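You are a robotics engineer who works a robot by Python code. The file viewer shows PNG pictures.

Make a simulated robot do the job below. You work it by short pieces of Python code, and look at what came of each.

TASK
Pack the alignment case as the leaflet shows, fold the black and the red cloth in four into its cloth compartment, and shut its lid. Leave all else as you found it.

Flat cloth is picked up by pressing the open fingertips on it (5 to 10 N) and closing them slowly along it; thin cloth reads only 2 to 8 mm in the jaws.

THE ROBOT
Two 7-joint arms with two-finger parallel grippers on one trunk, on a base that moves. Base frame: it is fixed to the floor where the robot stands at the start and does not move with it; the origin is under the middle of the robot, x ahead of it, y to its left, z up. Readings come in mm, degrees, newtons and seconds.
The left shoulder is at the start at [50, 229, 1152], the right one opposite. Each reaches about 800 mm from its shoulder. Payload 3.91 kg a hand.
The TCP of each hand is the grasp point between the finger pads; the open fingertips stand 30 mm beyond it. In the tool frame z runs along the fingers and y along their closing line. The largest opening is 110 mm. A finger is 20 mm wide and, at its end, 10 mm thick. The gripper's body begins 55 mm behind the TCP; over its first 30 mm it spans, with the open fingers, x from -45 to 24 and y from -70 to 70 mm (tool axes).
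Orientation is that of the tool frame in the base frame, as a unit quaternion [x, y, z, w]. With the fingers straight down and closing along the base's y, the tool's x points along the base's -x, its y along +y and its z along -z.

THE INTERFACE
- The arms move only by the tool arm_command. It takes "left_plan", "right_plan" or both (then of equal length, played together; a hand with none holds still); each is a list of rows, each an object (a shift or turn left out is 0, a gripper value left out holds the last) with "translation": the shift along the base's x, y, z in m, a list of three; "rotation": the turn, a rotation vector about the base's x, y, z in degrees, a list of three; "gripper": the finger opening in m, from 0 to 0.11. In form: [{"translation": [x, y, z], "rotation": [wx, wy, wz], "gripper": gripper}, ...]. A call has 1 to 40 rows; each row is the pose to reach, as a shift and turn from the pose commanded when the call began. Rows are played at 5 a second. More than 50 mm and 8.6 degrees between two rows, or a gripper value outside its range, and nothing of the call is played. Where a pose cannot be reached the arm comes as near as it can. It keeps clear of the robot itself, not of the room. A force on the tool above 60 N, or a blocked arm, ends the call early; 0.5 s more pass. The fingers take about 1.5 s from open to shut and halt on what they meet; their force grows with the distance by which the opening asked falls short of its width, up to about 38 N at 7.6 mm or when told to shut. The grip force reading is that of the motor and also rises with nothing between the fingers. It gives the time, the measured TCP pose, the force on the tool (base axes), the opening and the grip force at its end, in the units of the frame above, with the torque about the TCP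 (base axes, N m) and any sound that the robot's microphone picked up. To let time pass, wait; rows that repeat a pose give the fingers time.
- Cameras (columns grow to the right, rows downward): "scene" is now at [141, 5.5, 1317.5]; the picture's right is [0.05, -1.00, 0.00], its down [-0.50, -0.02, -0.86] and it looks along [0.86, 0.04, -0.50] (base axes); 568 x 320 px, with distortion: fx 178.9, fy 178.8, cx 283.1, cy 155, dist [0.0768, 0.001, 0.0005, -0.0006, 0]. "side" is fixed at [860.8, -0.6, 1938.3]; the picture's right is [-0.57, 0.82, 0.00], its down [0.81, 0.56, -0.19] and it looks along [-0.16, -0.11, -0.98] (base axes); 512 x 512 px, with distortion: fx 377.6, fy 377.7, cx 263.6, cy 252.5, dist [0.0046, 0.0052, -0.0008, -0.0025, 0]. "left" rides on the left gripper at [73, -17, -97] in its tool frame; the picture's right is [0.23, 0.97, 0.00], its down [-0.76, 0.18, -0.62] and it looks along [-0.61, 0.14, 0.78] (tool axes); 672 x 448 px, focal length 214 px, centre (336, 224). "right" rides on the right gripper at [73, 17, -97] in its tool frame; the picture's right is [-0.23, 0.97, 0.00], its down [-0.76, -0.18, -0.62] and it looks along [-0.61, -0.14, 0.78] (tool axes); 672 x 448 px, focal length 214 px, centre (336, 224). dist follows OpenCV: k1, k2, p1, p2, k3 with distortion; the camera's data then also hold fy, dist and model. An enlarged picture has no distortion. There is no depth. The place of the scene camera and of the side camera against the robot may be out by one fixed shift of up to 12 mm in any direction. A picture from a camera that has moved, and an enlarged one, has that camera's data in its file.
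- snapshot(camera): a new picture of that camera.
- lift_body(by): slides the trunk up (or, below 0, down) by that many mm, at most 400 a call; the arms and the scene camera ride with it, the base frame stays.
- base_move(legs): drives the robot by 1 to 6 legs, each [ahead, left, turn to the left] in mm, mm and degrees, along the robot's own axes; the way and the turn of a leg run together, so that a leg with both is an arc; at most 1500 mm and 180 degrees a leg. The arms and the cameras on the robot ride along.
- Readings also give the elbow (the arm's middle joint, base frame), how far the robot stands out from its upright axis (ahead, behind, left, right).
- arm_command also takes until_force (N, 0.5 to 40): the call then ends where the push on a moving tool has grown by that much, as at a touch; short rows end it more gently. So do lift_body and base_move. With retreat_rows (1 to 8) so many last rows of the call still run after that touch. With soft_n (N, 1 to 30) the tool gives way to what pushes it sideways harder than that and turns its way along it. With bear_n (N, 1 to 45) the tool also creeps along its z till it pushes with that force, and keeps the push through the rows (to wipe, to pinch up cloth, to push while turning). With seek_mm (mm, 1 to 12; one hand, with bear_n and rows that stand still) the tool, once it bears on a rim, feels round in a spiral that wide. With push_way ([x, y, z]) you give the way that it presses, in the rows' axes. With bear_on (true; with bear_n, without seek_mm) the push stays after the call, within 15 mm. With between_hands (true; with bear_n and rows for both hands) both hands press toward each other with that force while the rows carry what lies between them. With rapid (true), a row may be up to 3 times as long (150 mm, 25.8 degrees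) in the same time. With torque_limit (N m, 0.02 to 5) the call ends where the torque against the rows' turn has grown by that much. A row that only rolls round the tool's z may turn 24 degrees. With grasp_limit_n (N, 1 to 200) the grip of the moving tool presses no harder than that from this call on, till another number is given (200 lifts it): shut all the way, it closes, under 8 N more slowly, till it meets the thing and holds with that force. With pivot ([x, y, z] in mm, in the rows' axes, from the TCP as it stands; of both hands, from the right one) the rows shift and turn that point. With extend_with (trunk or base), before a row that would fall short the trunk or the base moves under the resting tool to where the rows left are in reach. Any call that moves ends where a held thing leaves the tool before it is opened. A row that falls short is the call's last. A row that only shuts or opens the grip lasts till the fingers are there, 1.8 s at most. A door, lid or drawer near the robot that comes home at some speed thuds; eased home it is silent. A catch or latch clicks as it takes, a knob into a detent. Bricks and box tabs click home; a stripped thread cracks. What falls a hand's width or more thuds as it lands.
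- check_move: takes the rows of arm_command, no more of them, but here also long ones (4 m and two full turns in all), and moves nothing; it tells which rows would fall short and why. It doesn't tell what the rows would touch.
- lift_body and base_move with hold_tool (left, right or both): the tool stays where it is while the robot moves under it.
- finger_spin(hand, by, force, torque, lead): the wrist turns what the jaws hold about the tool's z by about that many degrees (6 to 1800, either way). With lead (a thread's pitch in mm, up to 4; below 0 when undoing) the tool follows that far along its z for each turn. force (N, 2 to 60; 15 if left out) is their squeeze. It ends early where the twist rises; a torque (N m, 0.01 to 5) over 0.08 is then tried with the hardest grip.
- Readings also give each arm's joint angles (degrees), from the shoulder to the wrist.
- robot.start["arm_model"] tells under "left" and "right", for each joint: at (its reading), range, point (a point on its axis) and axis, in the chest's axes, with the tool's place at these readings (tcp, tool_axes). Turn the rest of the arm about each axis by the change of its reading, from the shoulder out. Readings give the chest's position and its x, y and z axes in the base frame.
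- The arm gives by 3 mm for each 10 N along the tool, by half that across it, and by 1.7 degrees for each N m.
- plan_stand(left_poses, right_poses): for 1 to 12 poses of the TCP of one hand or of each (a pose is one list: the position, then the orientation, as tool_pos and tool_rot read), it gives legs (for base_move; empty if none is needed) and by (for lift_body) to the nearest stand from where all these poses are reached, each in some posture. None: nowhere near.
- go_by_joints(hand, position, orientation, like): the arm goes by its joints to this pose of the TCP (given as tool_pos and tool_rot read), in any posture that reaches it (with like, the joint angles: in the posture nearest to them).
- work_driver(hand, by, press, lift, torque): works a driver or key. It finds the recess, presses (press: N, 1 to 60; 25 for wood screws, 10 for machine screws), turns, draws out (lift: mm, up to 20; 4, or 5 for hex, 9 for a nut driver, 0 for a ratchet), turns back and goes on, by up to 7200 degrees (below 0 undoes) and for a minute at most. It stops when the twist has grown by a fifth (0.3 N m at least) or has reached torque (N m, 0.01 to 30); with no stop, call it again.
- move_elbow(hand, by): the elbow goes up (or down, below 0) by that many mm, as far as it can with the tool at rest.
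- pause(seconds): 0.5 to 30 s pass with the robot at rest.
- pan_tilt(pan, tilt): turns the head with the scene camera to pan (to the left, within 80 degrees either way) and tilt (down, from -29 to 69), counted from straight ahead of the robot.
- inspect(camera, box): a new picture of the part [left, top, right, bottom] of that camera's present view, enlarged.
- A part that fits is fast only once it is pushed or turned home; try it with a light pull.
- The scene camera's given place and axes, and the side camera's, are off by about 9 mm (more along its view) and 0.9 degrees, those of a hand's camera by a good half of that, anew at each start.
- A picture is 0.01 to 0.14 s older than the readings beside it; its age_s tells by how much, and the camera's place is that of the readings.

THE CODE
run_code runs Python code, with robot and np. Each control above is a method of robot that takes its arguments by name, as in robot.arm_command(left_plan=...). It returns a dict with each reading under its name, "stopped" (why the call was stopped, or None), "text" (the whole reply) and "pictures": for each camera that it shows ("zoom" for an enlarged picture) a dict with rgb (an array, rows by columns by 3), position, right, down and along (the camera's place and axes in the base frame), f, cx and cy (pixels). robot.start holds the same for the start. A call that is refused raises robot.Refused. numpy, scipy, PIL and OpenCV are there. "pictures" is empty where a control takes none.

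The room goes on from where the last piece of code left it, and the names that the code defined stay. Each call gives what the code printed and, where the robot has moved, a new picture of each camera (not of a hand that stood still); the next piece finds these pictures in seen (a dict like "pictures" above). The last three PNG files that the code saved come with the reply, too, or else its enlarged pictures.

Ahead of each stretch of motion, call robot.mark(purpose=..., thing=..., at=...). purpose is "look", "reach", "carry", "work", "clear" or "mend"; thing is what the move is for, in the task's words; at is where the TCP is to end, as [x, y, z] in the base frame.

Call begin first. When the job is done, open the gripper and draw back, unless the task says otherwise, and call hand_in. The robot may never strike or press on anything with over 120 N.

Request:
begin()

```text
The code runs in /workdir/runs/start0.
clock: 0.0
left_tool_pos: [444.1, 295.3, 1081.6]
left_tool_rot: [-0.002, 1.0, 0.003, -0.003]
left_ft_force: [0.0, 0.0, 0.0]
left_moment: [0.0, 0.0, 0.0]
left_finger_gap: 110.0
left_grasp_force: 0.1
left_joint angles: [-34.7, 134.0, 36.2, 101.2, 123.3, -77.9, 34.0]
left_elbow: [191.0, 443.9, 1326.9]
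right_tool_pos: [265.5, -386.1, 1063.3]
right_tool_rot: [-0.001, 1.0, 0.004, 0.0]
right_ft_force: [0.0, 0.0, 0.0]
right_moment: [0.0, 0.0, 0.0]
right_finger_gap: 110.0
right_grasp_force: 0.0
right_joint angles: [50.3, 105.7, -33.0, 131.8, -70.0, 96.4, -147.7]
right_elbow: [4.0, -530.0, 1212.0]
trunk travel left (down, up): [-372.0, 131.0]
robot x, y, heading: [-0.1, -3.3, -0.2]
stands out: [490.0, 300.0, 520.0, 600.0]
chest position: [0.1, -0.0, 1152.2]
chest axes: [[1.0, 0.0, 0.0], [0.0, 1.0, 0.0], [0.0, 0.0, 1.0]]
head pan, tilt: [2.8, 30.1]
at 0 s; pictures: scene, right, left, side
```

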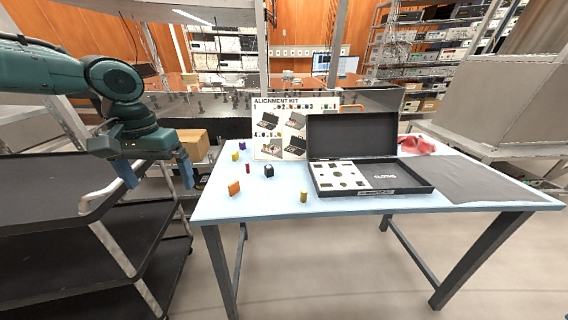

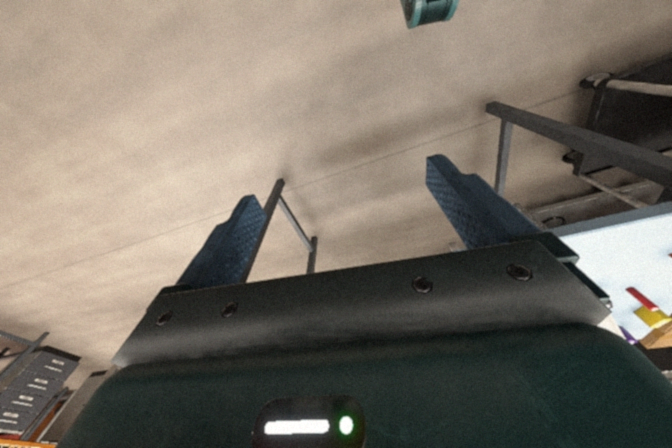

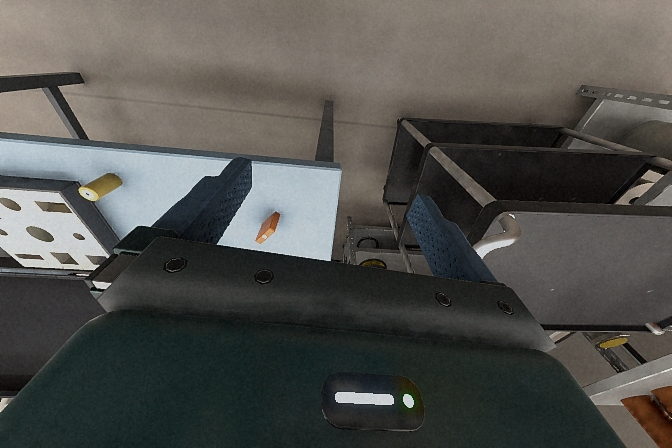

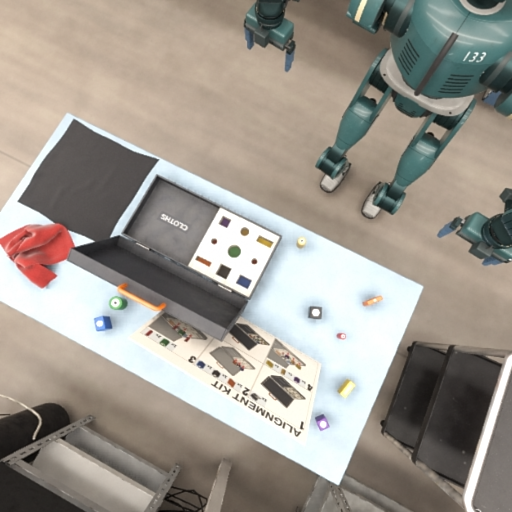

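```python
import numpy as np, cv2
from PIL import Image
print(robot.start.keys())
print({k:(v if k!='rgb' else v.shape) for k,v in robot.start['pictures']['side'].items()})
print({k:(v if k!='rgb' else v.shape) for k,v in robot.start['pictures']['scene'].items()})
print(robot.start['arm_model'])
r=robot.inspect(camera='scene',box=[245,88,345,168]); z1=r['pictures']['zoom']; print(r['text'])
r=robot.inspect(camera='side',box=[125,300,335,450]); z2=r['pictures']['zoom']
r=robot.inspect(camera='side',box=[170,195,290,315]); z3=r['pictures']['zoom']
print({k:(v if k!='rgb' else v.shape) for k,v in z3.items()})
```

```text
dict_keys(['stopped', 'text', 'clock', 'left_tool_pos', 'left_tool_rot', 'left_ft_force', 'left_moment', 'left_finger_gap', 'left_grasp_force', 'left_joint angles', 'left_elbow', 'right_tool_pos', 'right_tool_rot', 'right_ft_force', 'right_moment', 'right_finger_gap', 'right_grasp_force', 'right_joint angles', 'right_elbow', 'trunk travel left (down, up)', 'robot x, y, heading', 'stands out', 'chest position', 'chest axes', 'head pan, tilt', 'pictures', 'arm_model'])
{'position': array([ 8.6080e+02, -6.0000e-01,  1.9383e+03]), 'right': array([-0.5716,  0.8205,  0.    ]), 'down': array([ 0.8056,  0.5613, -0.1896]), 'along': array([-0.1556, -0.1084, -0.9819]), 'f': 377.6, 'cx': 263.6, 'cy': 252.5, 'fy': 377.7, 'dist': array([ 0.0046,  0.0052, -0.0008, -0.0025,  0.    ]), 'model': 'radial', 'age_s': 0.079, 'rgb': (512, 512, 3)}
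{'position': array([ 141. ,    5.5, 1317.5]), 'right': array([ 0.0488, -0.9988,  0.    ]), 'down': array([-0.5015, -0.0245, -0.8648]), 'along': array([ 0.8638,  0.0422, -0.5021]), 'f': 178.9, 'cx': 283.1, 'cy': 155.0, 'fy': 178.8, 'dist': array([ 0.0768,  0.001 ,  0.0005, -0.0006,  0.    ]), 'model': 'radial', 'age_s': 0.017, 'rgb': (320, 568, 3)}
{'left': {'at': [-34.72, 133.95, 36.16, 101.25, 123.32, -77.85, 34.0], 'range': [[-66.0, 170.0], [-23.0, 147.0], [-147.0, 147.0], [2.0, 144.0], [-164.0, 164.0], [-115.0, 115.0], [-172.0, 172.0]], 'point': [[50.0, 164.6, 0.0], [50.0, 229.0, 0.0], [86.8, 296.0, 53.1], [190.7, 444.0, 174.6], [279.8, 404.5, 164.3], [445.3, 293.9, 119.4], [444.9, 294.3, 64.4]], 'axis': [[0.0, -1.0, 0.0], [0.822, 0.0, -0.5696], [-0.3953, -0.7199, -0.5705], [0.1539, 0.5604, -0.8138], [-0.8111, 0.5421, 0.2199], [-0.5561, -0.8311, -0.0025], [0.0066, -0.0074, 1.0]], 'slides': [False, False, False, False, False, False, False], 'tcp': [444.0, 295.3, -70.6], 'tool_axes': [[-1.0, -0.0036, 0.0066], [-0.0036, 1.0, 0.0075], [-0.0066, 0.0074, -1.0]]}, 'right': {'at': [50.26, 105.72, -33.05, 131.79, -69.98, 96.4, -147.69], 'range': [[-66.0, 170.0], [-23.0, 147.0], [-147.0, 147.0], [2.0, 144.0], [-164.0, 164.0], [-115.0, 115.0], [-172.0, 172.0]], 'point': [[50.0, -164.6, 0.0], [50.0, -229.0, 0.0], [30.6, -318.5, 16.1], [4.2, -530.4, 59.9], [94.2, -495.7, 77.6], [265.4, -387.3, 101.0], [265.4, -386.9, 46.0]], 'axis': [[0.0, -1.0, 0.0], [-0.6393, 0.0, -0.7689], [-0.2083, -0.9626, 0.1732], [-0.2718, 0.227, 0.9352], [0.8393, 0.5314, 0.1149], [-0.5355, 0.8445, 0.0054], [0.0001, 0.0064, -1.0]], 'slides': [False, False, False, False, False, False, False], 'tcp': [265.4, -386.0, -89.0], 'tool_axes': [[-1.0, -0.0011, -0.0001], [-0.0011, 1.0, 0.0064], [0.0001, 0.0064, -1.0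]]}}
4.02 times; it has an f, cx and cy of its own
{'position': array([ 8.6080e+02, -6.0000e-01,  1.9383e+03]), 'right': array([-0.5716,  0.8205,  0.    ]), 'down': array([ 0.8056,  0.5613, -0.1896]), 'along': array([-0.1556, -0.1084, -0.9819]), 'f': 1611.4, 'cx': 398.7, 'cy': 245.1, 'age_s': 0.079, 'rgb': (512, 512, 3)}
at 0 s; pictures: 002_zoom.png, 003_zoom.png, 004_zoom.png
```

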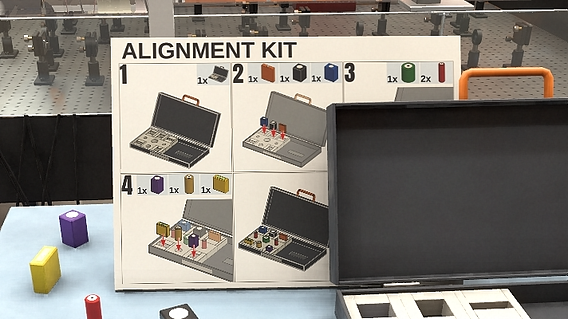

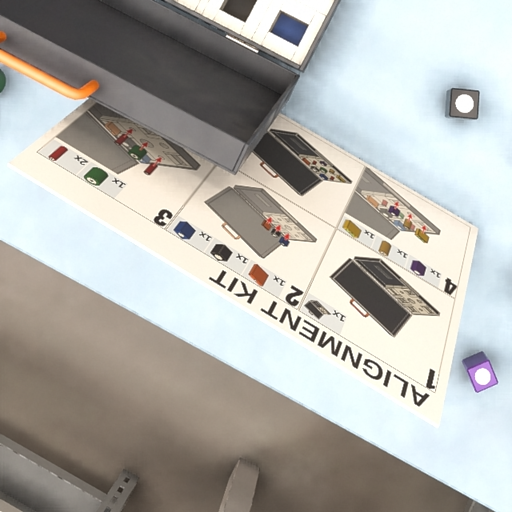

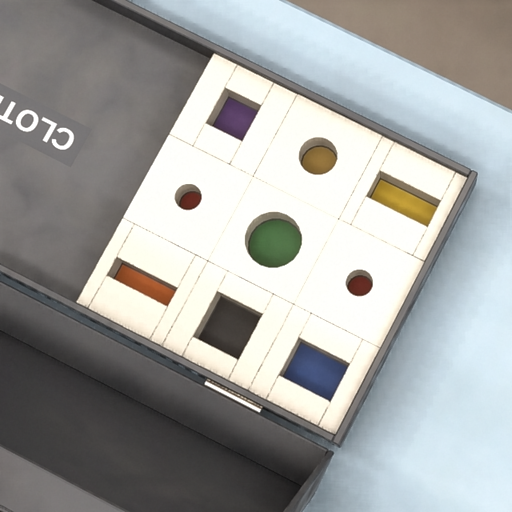

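```python
import os
def save(name,arr,scale=1):
    im=Image.fromarray(np.ascontiguousarray(arr).astype(np.uint8))
    if scale!=1: im=im.resize((int(im.width*scale),int(im.height*scale)),Image.LANCZOS)
    im.save(name)
def zoom(cam,box):
    return robot.inspect(camera=cam,box=[int(b) for b in box])['pictures']['zoom']
ims=[]
for b in ([250,93,298,130],[275,93,323,130],[250,126,298,163],[275,126,323,163]):
    z=zoom('scene',b); ims.append(z['rgb']); print(z['rgb'].shape,z['f'])
save('a.png',np.vstack([np.hstack(ims[:2]),np.hstack(ims[2:])]),1.3)
ims=[]
for b in ([130,300,215,385],[190,320,275,405],[245,330,330,415],[60,260,145,345]):
    z=zoom('side',b); ims.append(z['rgb'][::-1,::-1])
save('b.png',np.vstack([np.hstack(ims[:2]),np.hstack(ims[2:])]),1.3)
z=zoom('side',[0,100,210,310]); save('c.png',z['rgb'],2)
print(os.getcwd())
```

```text
(319, 568, 3) 1560.9
(319, 568, 3) 1560.9
(319, 568, 3) 1544.3
(319, 568, 3) 1544.3
/workdir/runs/start0
at 0 s; pictures: a.png, b.png, c.png
```

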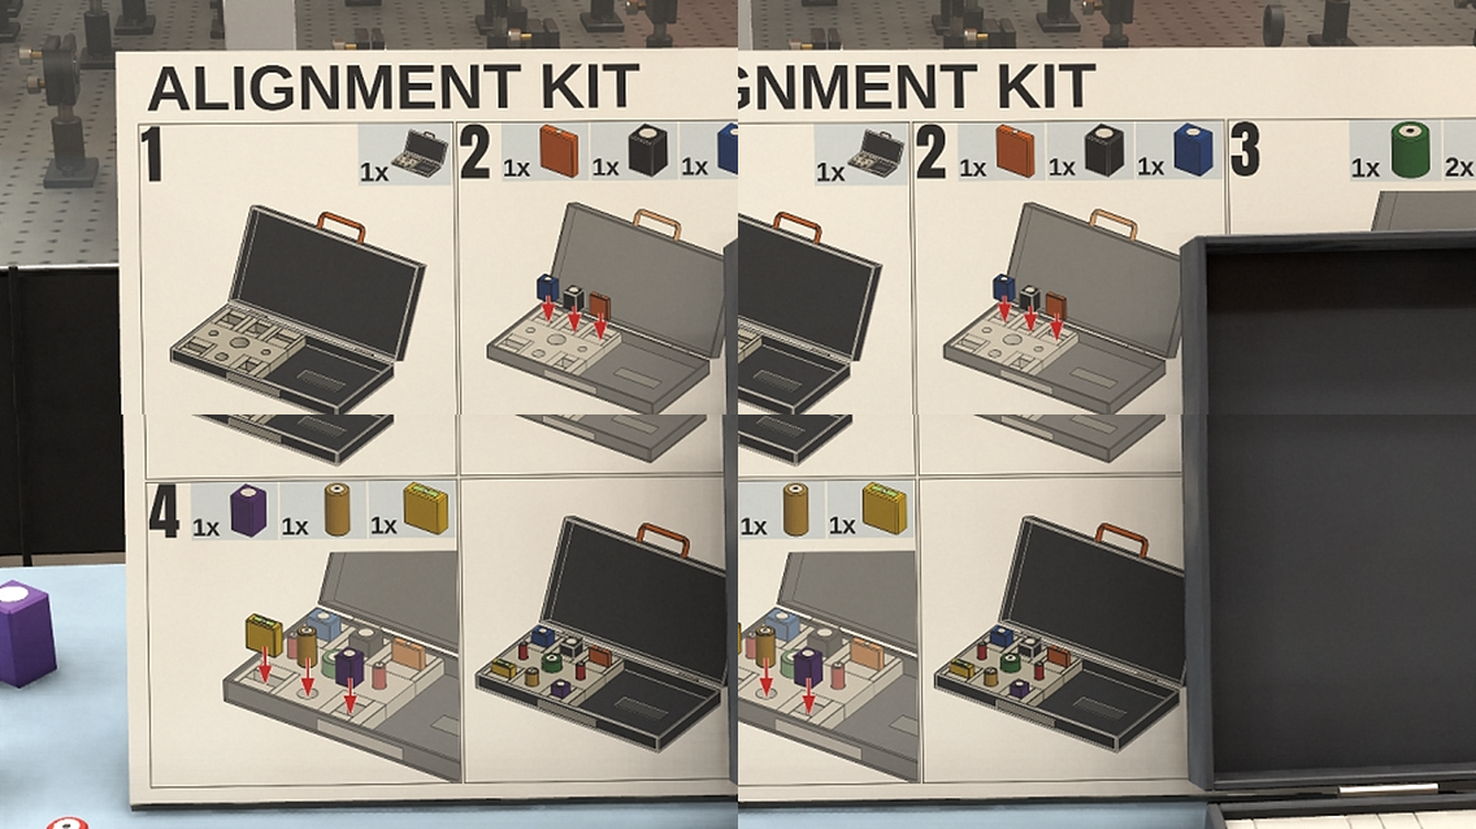

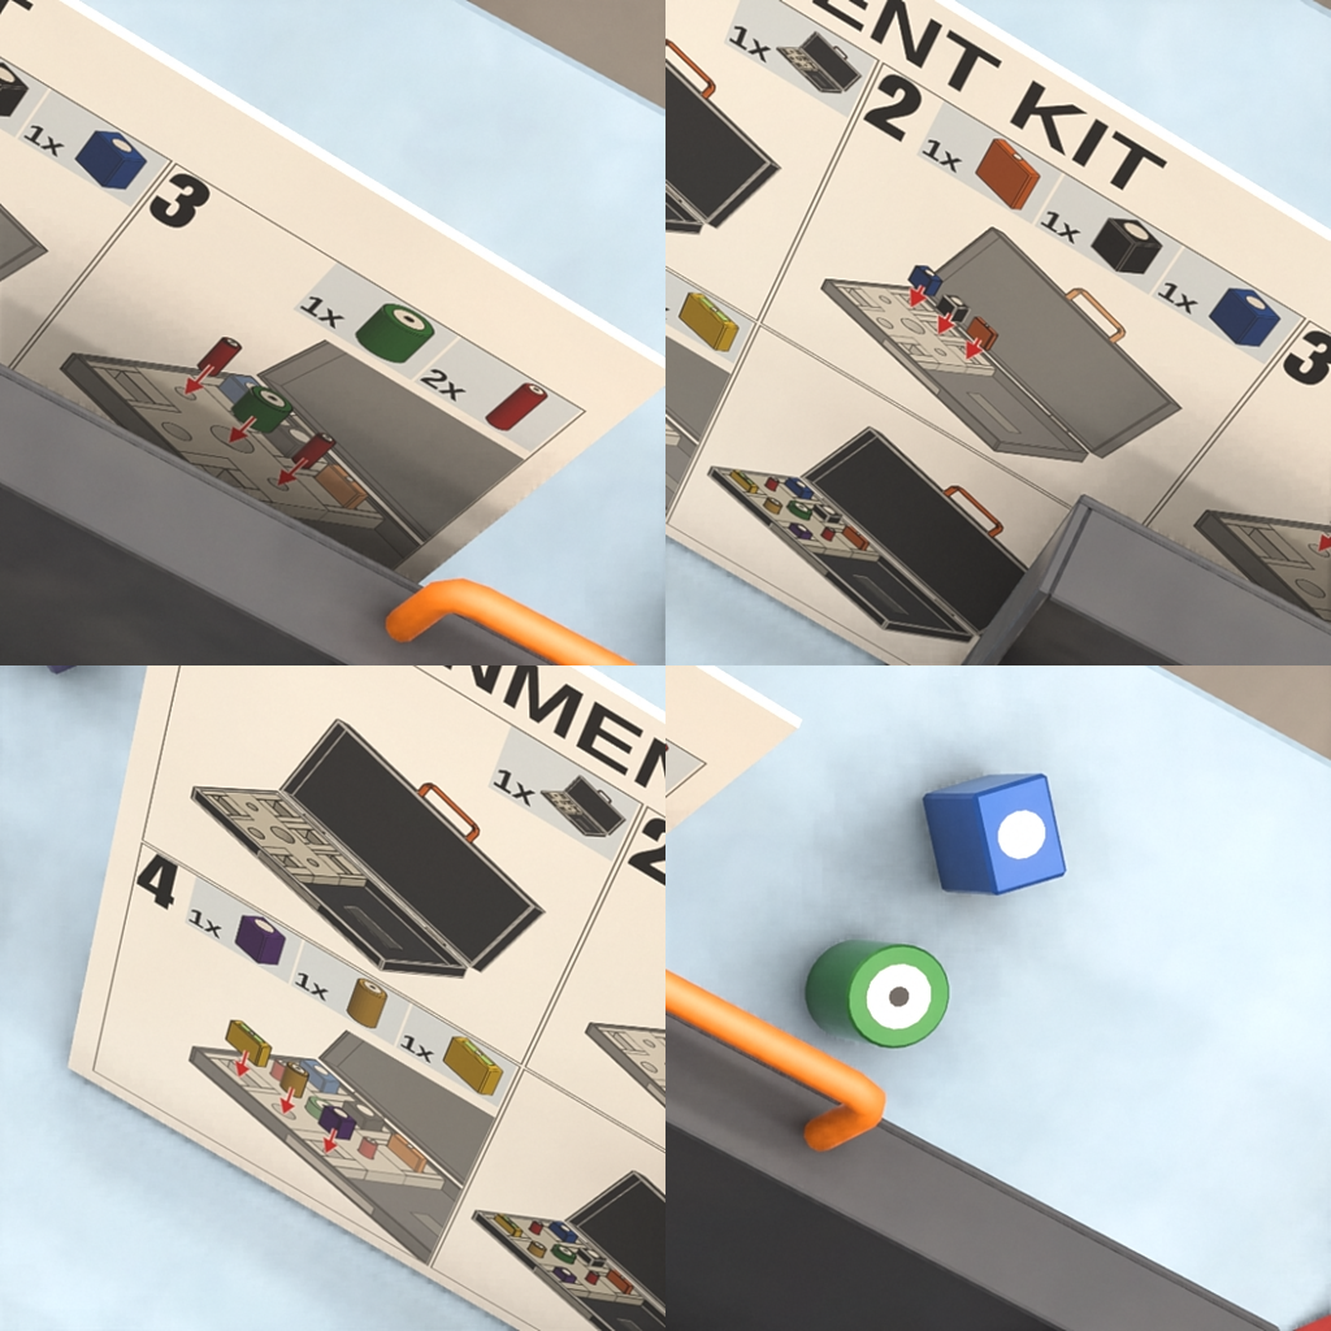

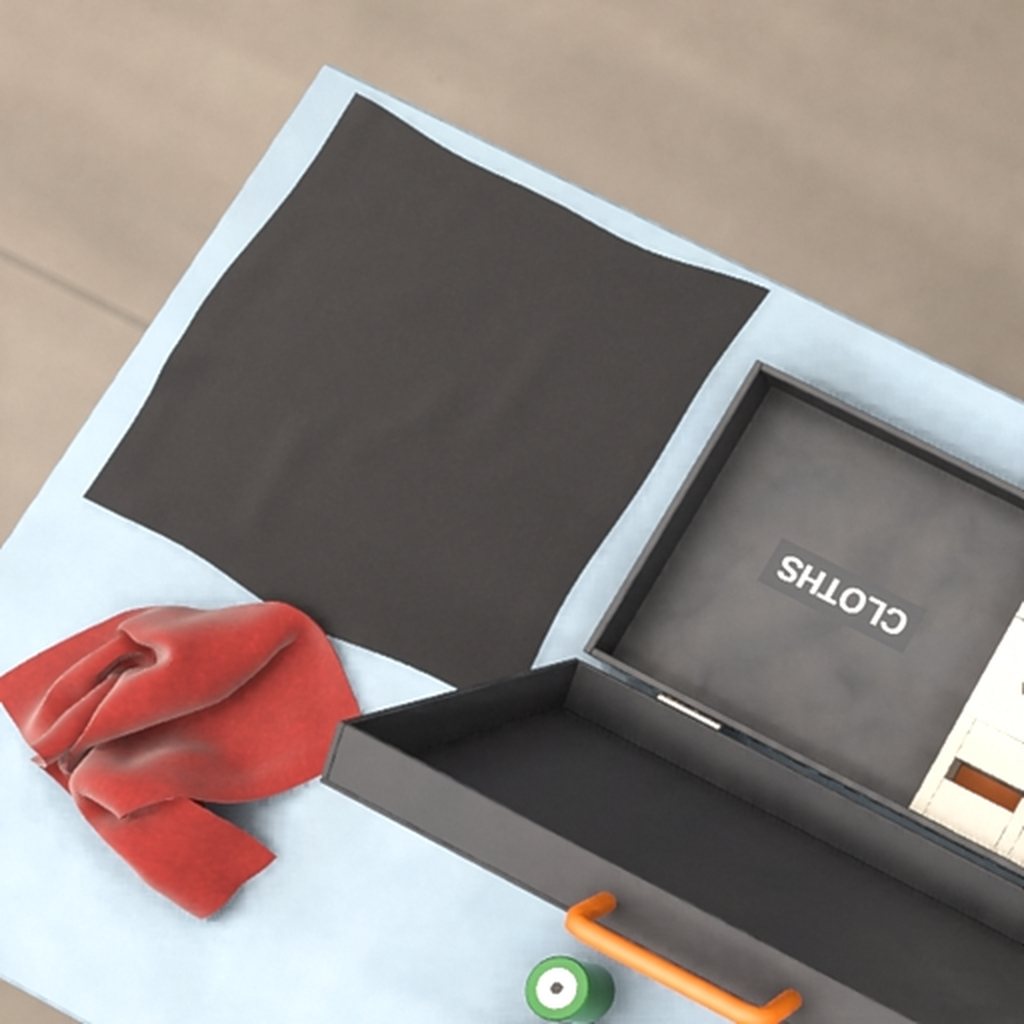

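```python
z=zoom('side',[280,220,430,370]); save('a.png',z['rgb'],2); ZA=z
z=zoom('side',[0,205,100,305]); save('b.png',z['rgb'],2); ZB=z
z=zoom('scene',[380,120,460,170]); save('c.png',z['rgb'],2); ZC=z
```

```text
at 0 s; pictures: a.png, b.png, c.png
```

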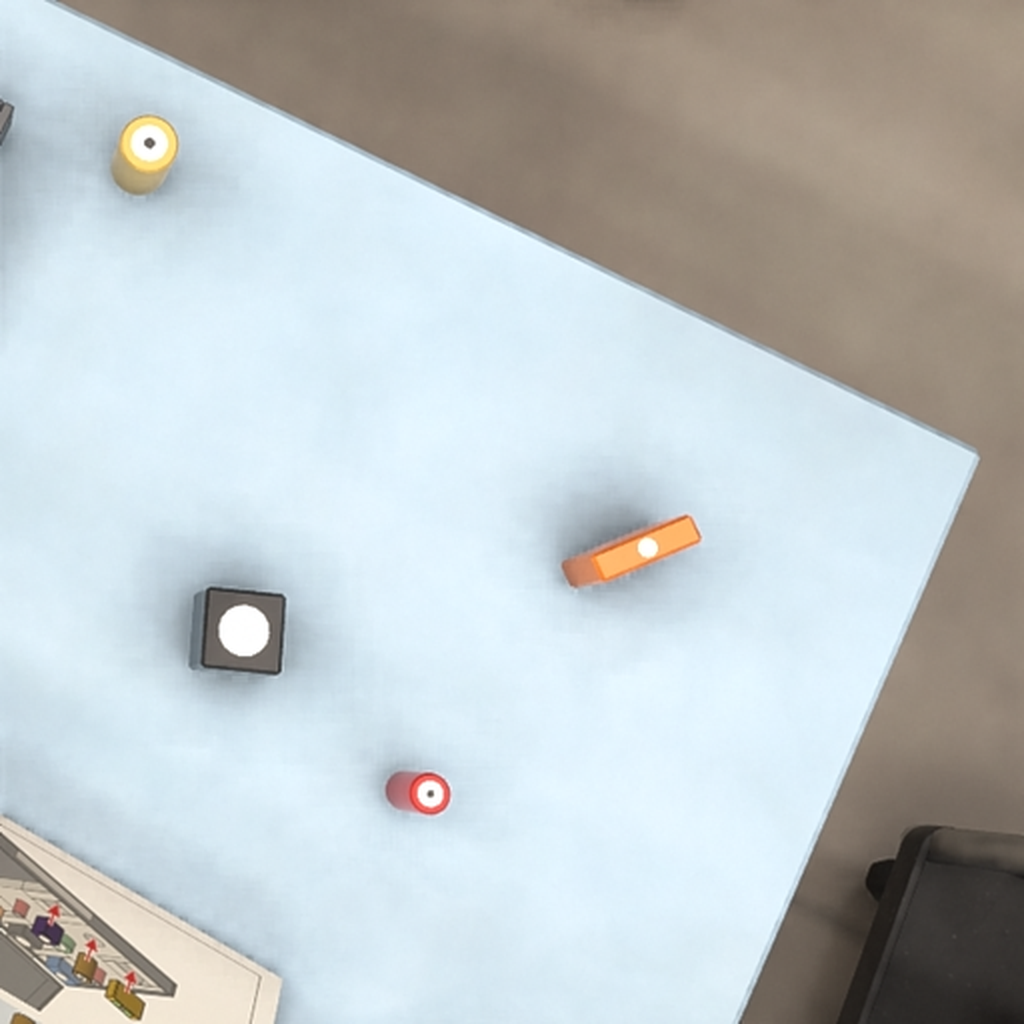

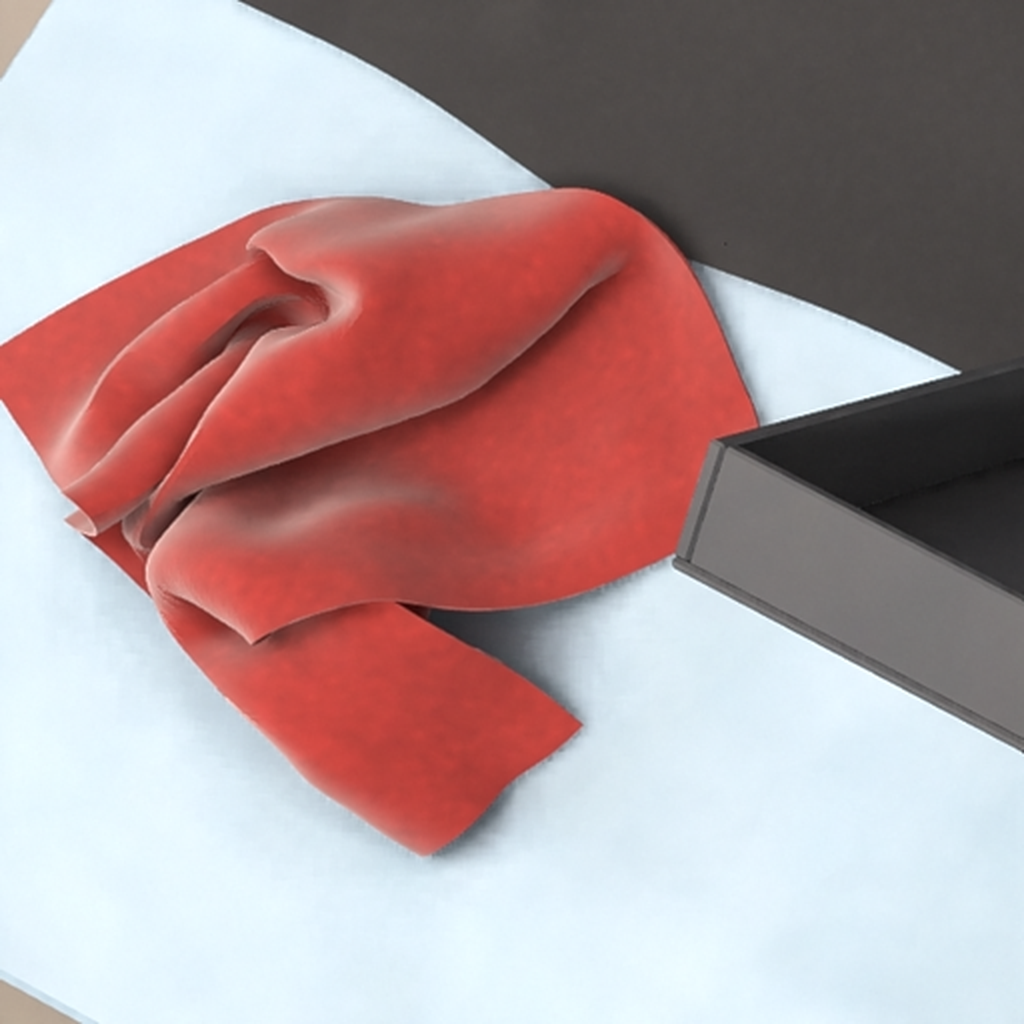

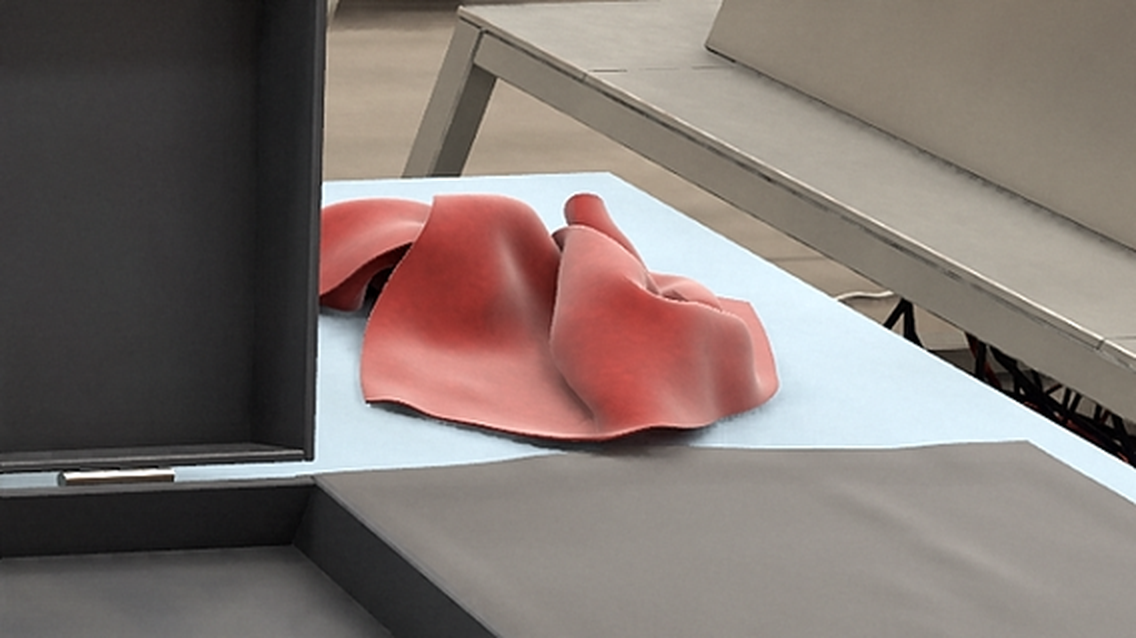

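```python
from scipy.spatial.transform import Rotation as Rot
from scipy.optimize import least_squares
def ray(c,u,v):
    x=(u-c['cx'])/c['f']; y=(v-c['cy'])/c.get('fy',c['f'])
    if 'dist' in c and c['dist'] is not None:
        p=cv2.undistortPoints(np.array([[[u,v]]],float),np.array([[c['f'],0,c['cx']],[0,c.get('fy',c['f']),c['cy']],[0,0,1]]),np.array(c['dist'],float))
        x,y=p[0,0]
    d=np.array(c['along'])+x*np.array(c['right'])+y*np.array(c['down'])
    return np.array(c['position'],float),d/np.linalg.norm(d)
def onz(c,u,v,z):
    o,d=ray(c,u,v); return o+d*(z-o[2])/d[2]
def proj(c,P):
    P=np.atleast_2d(np.array(P,float))-np.array(c['position'])
    x=P@np.array(c['right'])/(P@np.array(c['along'])); y=P@np.array(c['down'])/(P@np.array(c['along']))
    if 'dist' in c and c['dist'] is not None:
        k1,k2,p1,p2,k3=c['dist']; r2=x*x+y*y; f=1+k1*r2+k2*r2**2+k3*r2**3
        x,y=x*f+2*p1*x*y+p2*(r2+2*x*x), y*f+p1*(r2+2*y*y)+2*p2*x*y
    return np.stack([c['cx']+c['f']*x,c['cy']+c.get('fy',c['f'])*y],-1).squeeze()
def tri(*obs):
    A=np.zeros((3,3));b=np.zeros(3);R=[]
    for c,u,v in obs:
        o,d=ray(c,u,v); M=np.eye(3)-np.outer(d,d); A+=M;b+=M@o;R.append((o,M))
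    P=np.linalg.solve(A,b); return P,[round(float(np.linalg.norm(M@(P-o))),1) for o,M in R]
np.set_printoptions(precision=1,suppress=True,linewidth=160)
SIDE0=robot.start['pictures']['side']; SC0=robot.start['pictures']['scene']
S1=zoom('scene',[185,130,325,230]); save('a.png',S1['rgb'],2)
S2=zoom('scene',[295,140,445,210]); save('b.png',S2['rgb'],2)
S3=zoom('side',[150,165,300,315]); save('c.png',S3['rgb'],2)
for z in (S1,S2,S3,ZA): print({k:v for k,v in z.items() if k!='rgb'})
```

```text
{'position': array([ 141. ,    5.5, 1317.5]), 'right': array([ 0., -1.,  0.]), 'down': array([-0.5, -0. , -0.9]), 'along': array([ 0.9,  0. , -0.5]), 'f': 578.1, 'cx': 371.3, 'cy': 80.4, 'age_s': 0.017}
{'position': array([ 141. ,    5.5, 1317.5]), 'right': array([ 0., -1.,  0.]), 'down': array([-0.5, -0. , -0.9]), 'along': array([ 0.9,  0. , -0.5]), 'f': 718.1, 'cx': -47.6, 'cy': 79.9, 'age_s': 0.017}
{'position': array([ 860.8,   -0.6, 1938.3]), 'right': array([-0.6,  0.8,  0. ]), 'down': array([ 0.8,  0.6, -0.2]), 'along': array([-0.2, -0.1, -1. ]), 'f': 1289.0, 'cx': 387.0, 'cy': 298.5, 'age_s': 0.079}
{'position': array([ 860.8,   -0.6, 1938.3]), 'right': array([-0.6,  0.8,  0. ]), 'down': array([ 0.8,  0.6, -0.2]), 'along': array([-0.2, -0.1, -1. ]), 'f': 1285.6, 'cx': -56.0, 'cy': 110.9, 'age_s': 0.079}
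at 0 s; pictures: a.png, b.png, c.png
```

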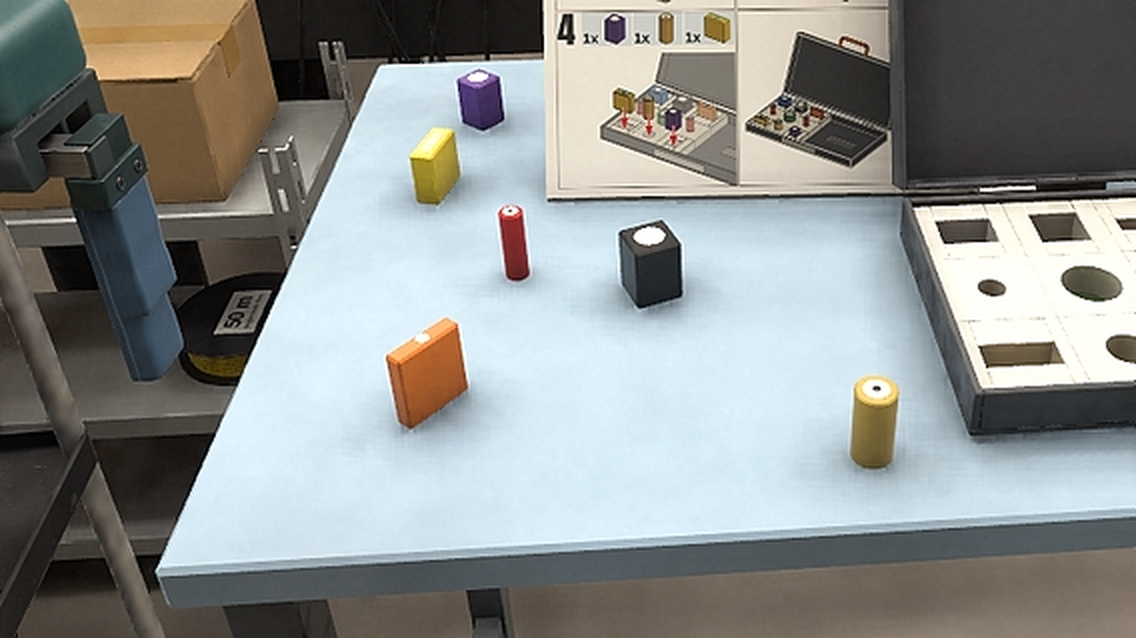

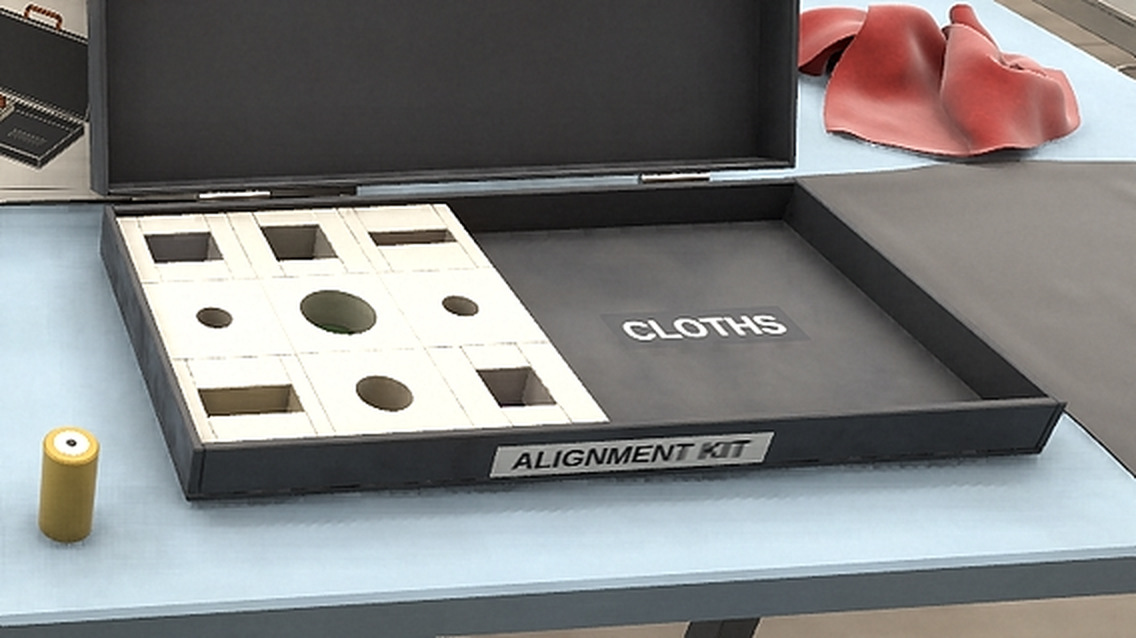

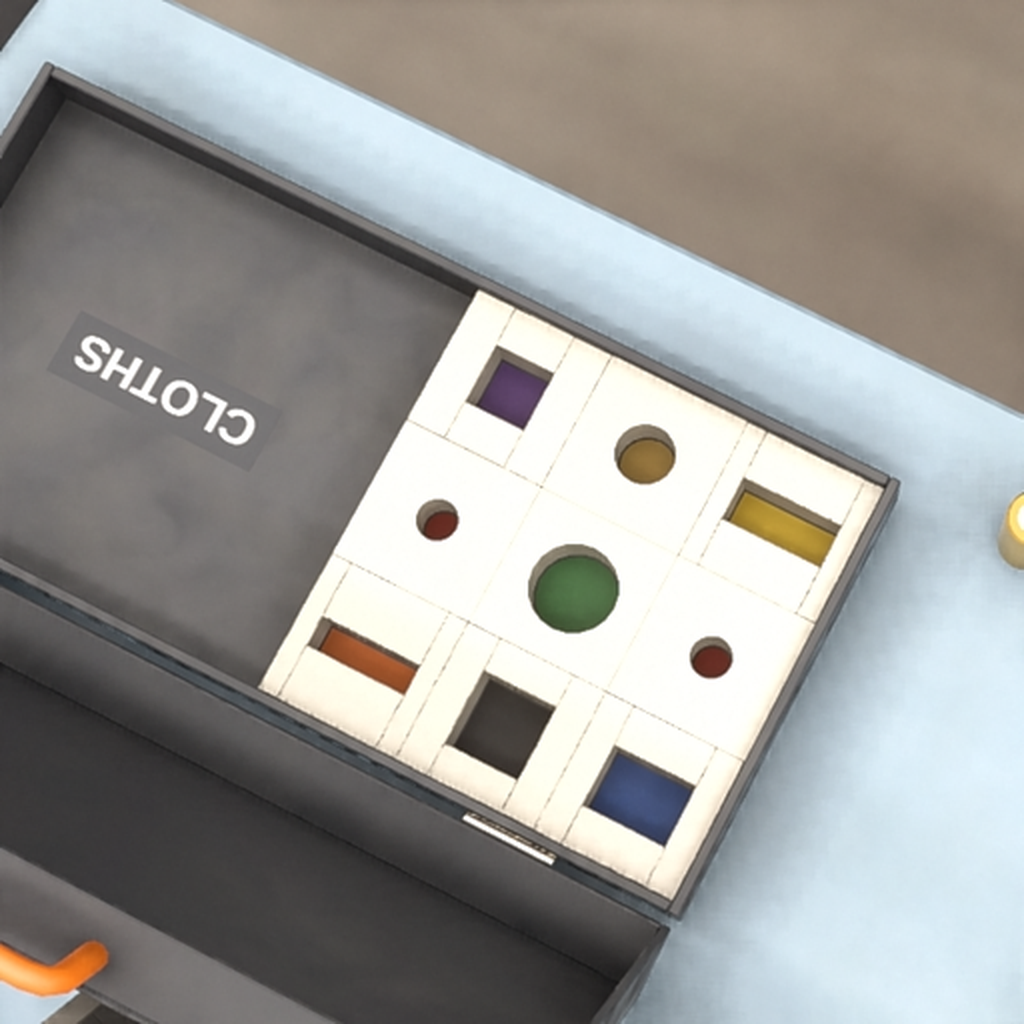

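```python
def h(c,u,v,s=2): return (c,(u+.5)/s-.5,(v+.5)/s-.5)
pairs={
'table_FL':[h(S1,157,571),h(ZA,979,457)],
'brass_top':[h(S1,876,388),h(ZA,149.5,143)],
'orange_top':[h(S1,422,339),h(ZA,647.5,548)],
'black_top':[h(S1,649,235),h(ZA,244,630)],
'red_top':[h(S1,510.5,211),h(ZA,430.5,793.5)],
'h_green':[h(S2,338,311),h(S3,574,588)],
'h_brass':[h(S2,384,393),h(S3,645,454)],
'h_redL':[h(S2,213,318),h(S3,711.5,657)],
'h_redR':[h(S2,459,305),h(S3,437.5,520)],
'case_FL':[h(S2,190,449),h(S3,900,481)],
'case_FR':[h(S2,1066,402),h(S3,49,63)],
'foam_FR':[h(S2,609,422),h(S3,478,290)],
'foam_BR':[h(S2,446,204),h(S3,259,686)],
'case_BL':[h(S2,106,208),h(S3,680,917)],
}
for k,o in pairs.items(): print(k,*tri(*o))
print('table corners side', [onz(SIDE0,*p,800) for p in [(423,287),(67,113),(341,482)]])
```

```text
table_FL [512.4 310.6 863.4] [1.7, 1.7]
brass_top [609.5 -43.4 909.4] [1.9, 1.9]
orange_top [634.3 207.7 912.4] [0.7, 0.7]
black_top [751.8  95.4 906.4] [0.1, 0.1]
red_top [763.8 187.7 914.1] [1.0, 1.0]
h_green [ 739.  -185.4  888.3] [1.7, 1.7]
h_brass [ 675.6 -194.   887.9] [2.2, 2.2]
h_redL [ 730.  -121.8  888.3] [1.8, 1.8]
h_redR [ 748.2 -248.7  887.7] [2.1, 2.1]
case_FL [625.3 -98.3 893.9] [3.0, 3.0]
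case_FR [ 681.9 -505.1  890. ] [2.2, 2.2]
foam_FR [ 658.6 -292.   889.1] [3.7, 3.7]
foam_BR [ 846.6 -268.3  887.6] [1.4, 1.4]
case_BL [824.6 -72.7 892.6] [0.4, 0.4]
table corners side [array([492.1, 330. , 800. ]), array([ 666.4, -921.7,  800. ]), array([1085.,  416.,  800.])]
at 0 s; pictures: none, as the robot has not moved
```

```python
def ortho(c,z,xr,yr,res=1.0,grid=100,lab=True):
    # rows: x decreasing downward (far at top); cols: y decreasing to the right
    xs=np.arange(xr[1],xr[0],-res); ys=np.arange(yr[1],yr[0],-res)
    X,Y=np.meshgrid(xs,ys,indexing='ij')
    P=np.stack([X.ravel(),Y.ravel(),np.full(X.size,z)],-1)
    uv=proj(c,P).reshape(X.shape+(2,)).astype(np.float32)
    back=((P-np.array(c['position']))@np.array(c['along'])<=0).reshape(X.shape); uv[back]=-10
    im=cv2.remap(np.ascontiguousarray(c['rgb']),uv[...,0],uv[...,1],cv2.INTER_CUBIC)
    if grid:
        ov=im.copy()
        for x in np.arange(np.ceil(xr[0]/grid)*grid,xr[1],grid):
            r=int(round((xr[1]-x)/res)); cv2.line(ov,(0,r),(im.shape[1],r),(0,255,255),1)
        for y in np.arange(np.ceil(yr[0]/grid)*grid,yr[1],grid):
            q=int(round((yr[1]-y)/res)); cv2.line(ov,(q,0),(q,im.shape[0]),(0,255,255),1)
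        im=cv2.addWeighted(im,.65,ov,.35,0)
        for x in np.arange(np.ceil(xr[0]/grid)*grid,xr[1],grid):
            cv2.putText(im,'%d'%x,(2,int((xr[1]-x)/res)-2),0,.4,(255,0,255),1)
        for y in np.arange(np.ceil(yr[0]/grid)*grid,yr[1],grid):
            cv2.putText(im,'%d'%y,(int((yr[1]-y)/res)+2,12),0,.4,(255,0,255),1)
    return im
save('a.png',ortho(SIDE0,860,(300,1400),(-1050,550),1.2))
save('b.png',ortho(SIDE0,0,(-500,2200),(-2200,1300),2.8,200))
save('c.png',SC0['rgb'],2.5)
for n,p,z in [('blue',(102,324),905),('green',(117,303),905),('purple',(323,424),905),('yellow',(348,388),905)]:
    print(n,onz(SIDE0,*p,z))
```

```text
blue [1104.6 -358.   905. ]
green [1038.3 -360.5  905. ]
purple [977.  266.6 905. ]
yellow [866.3 272.1 905. ]
at 0 s; pictures: a.png, b.png, c.png
```

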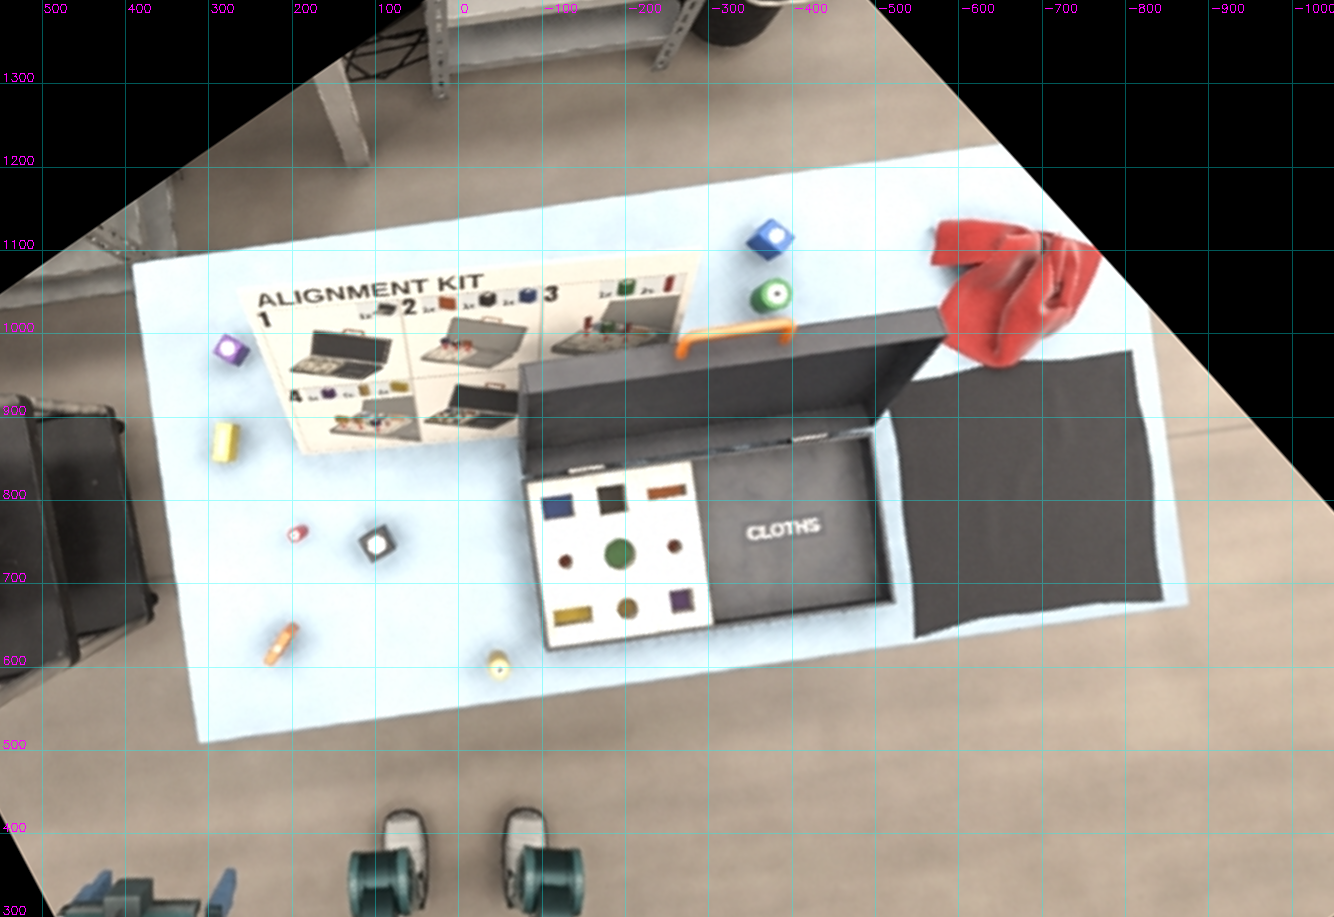

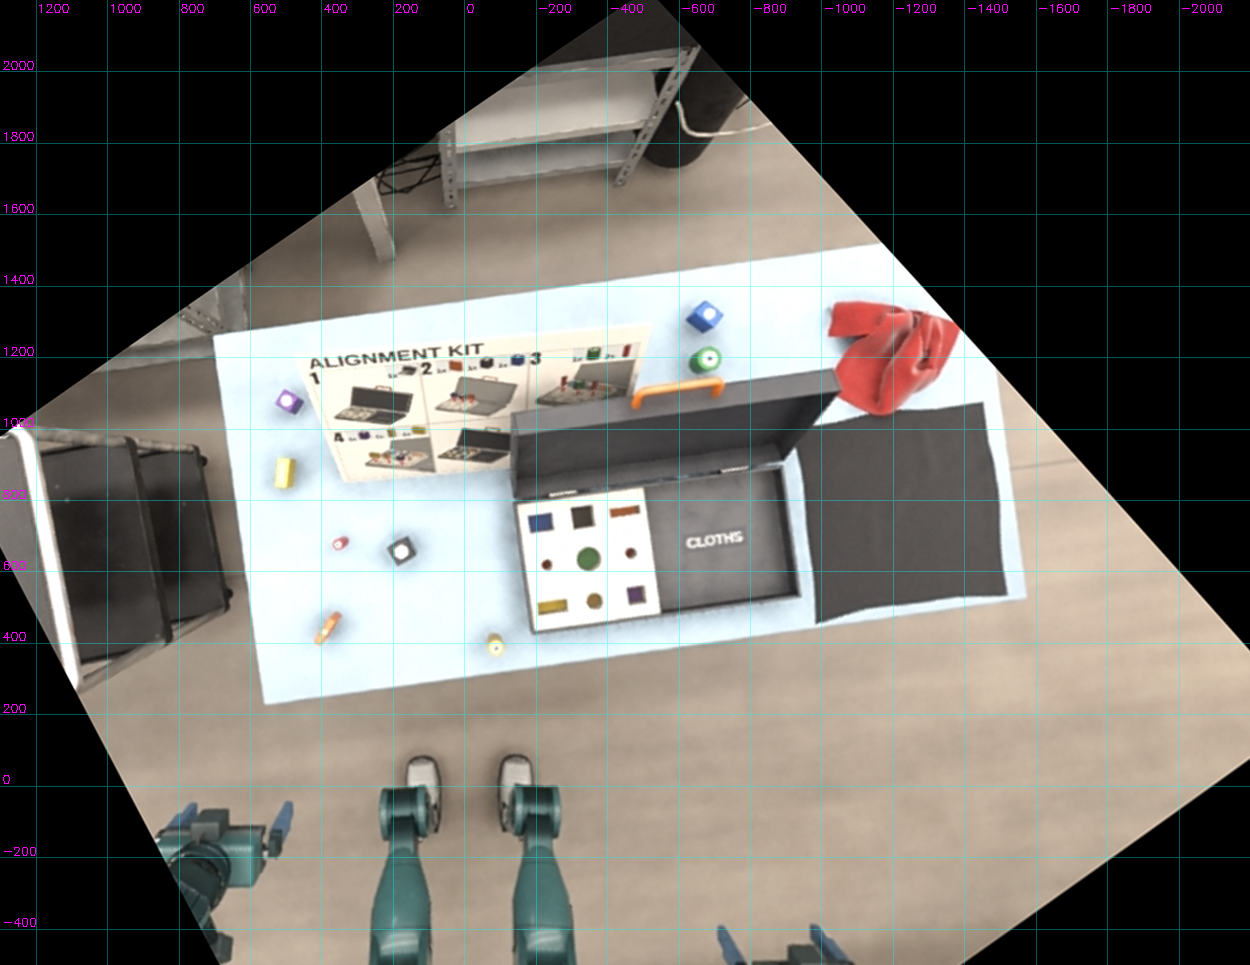

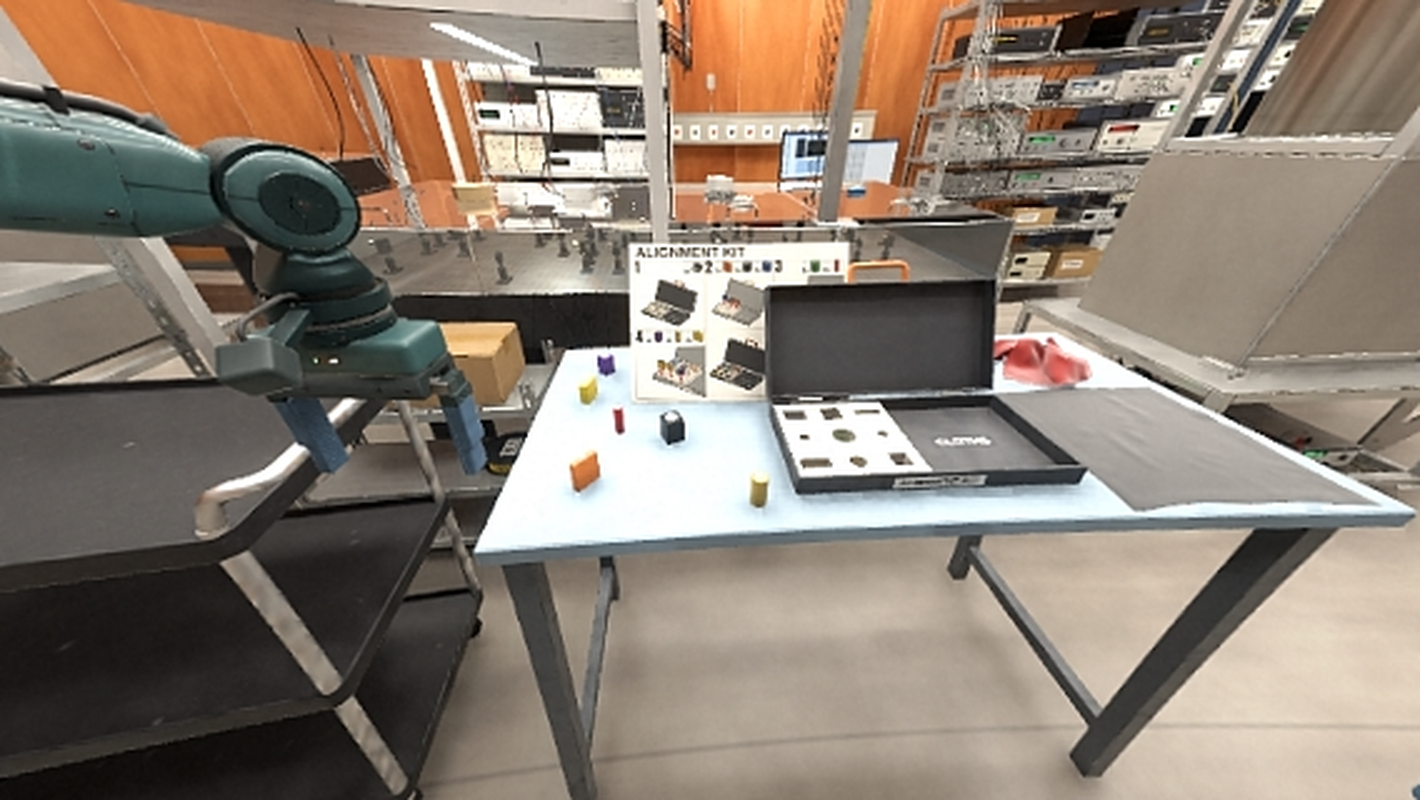

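```python
S4=zoom('scene',[295,90,415,170]); save('a.png',S4['rgb'],2)
S5=zoom('side',[55,200,265,410]); save('b.png',S5['rgb'],2)
S6=zoom('scene',[400,60,568,260]); save('c.png',S6['rgb'],2)
```

```text
at 0 s; pictures: a.png, b.png, c.png
```

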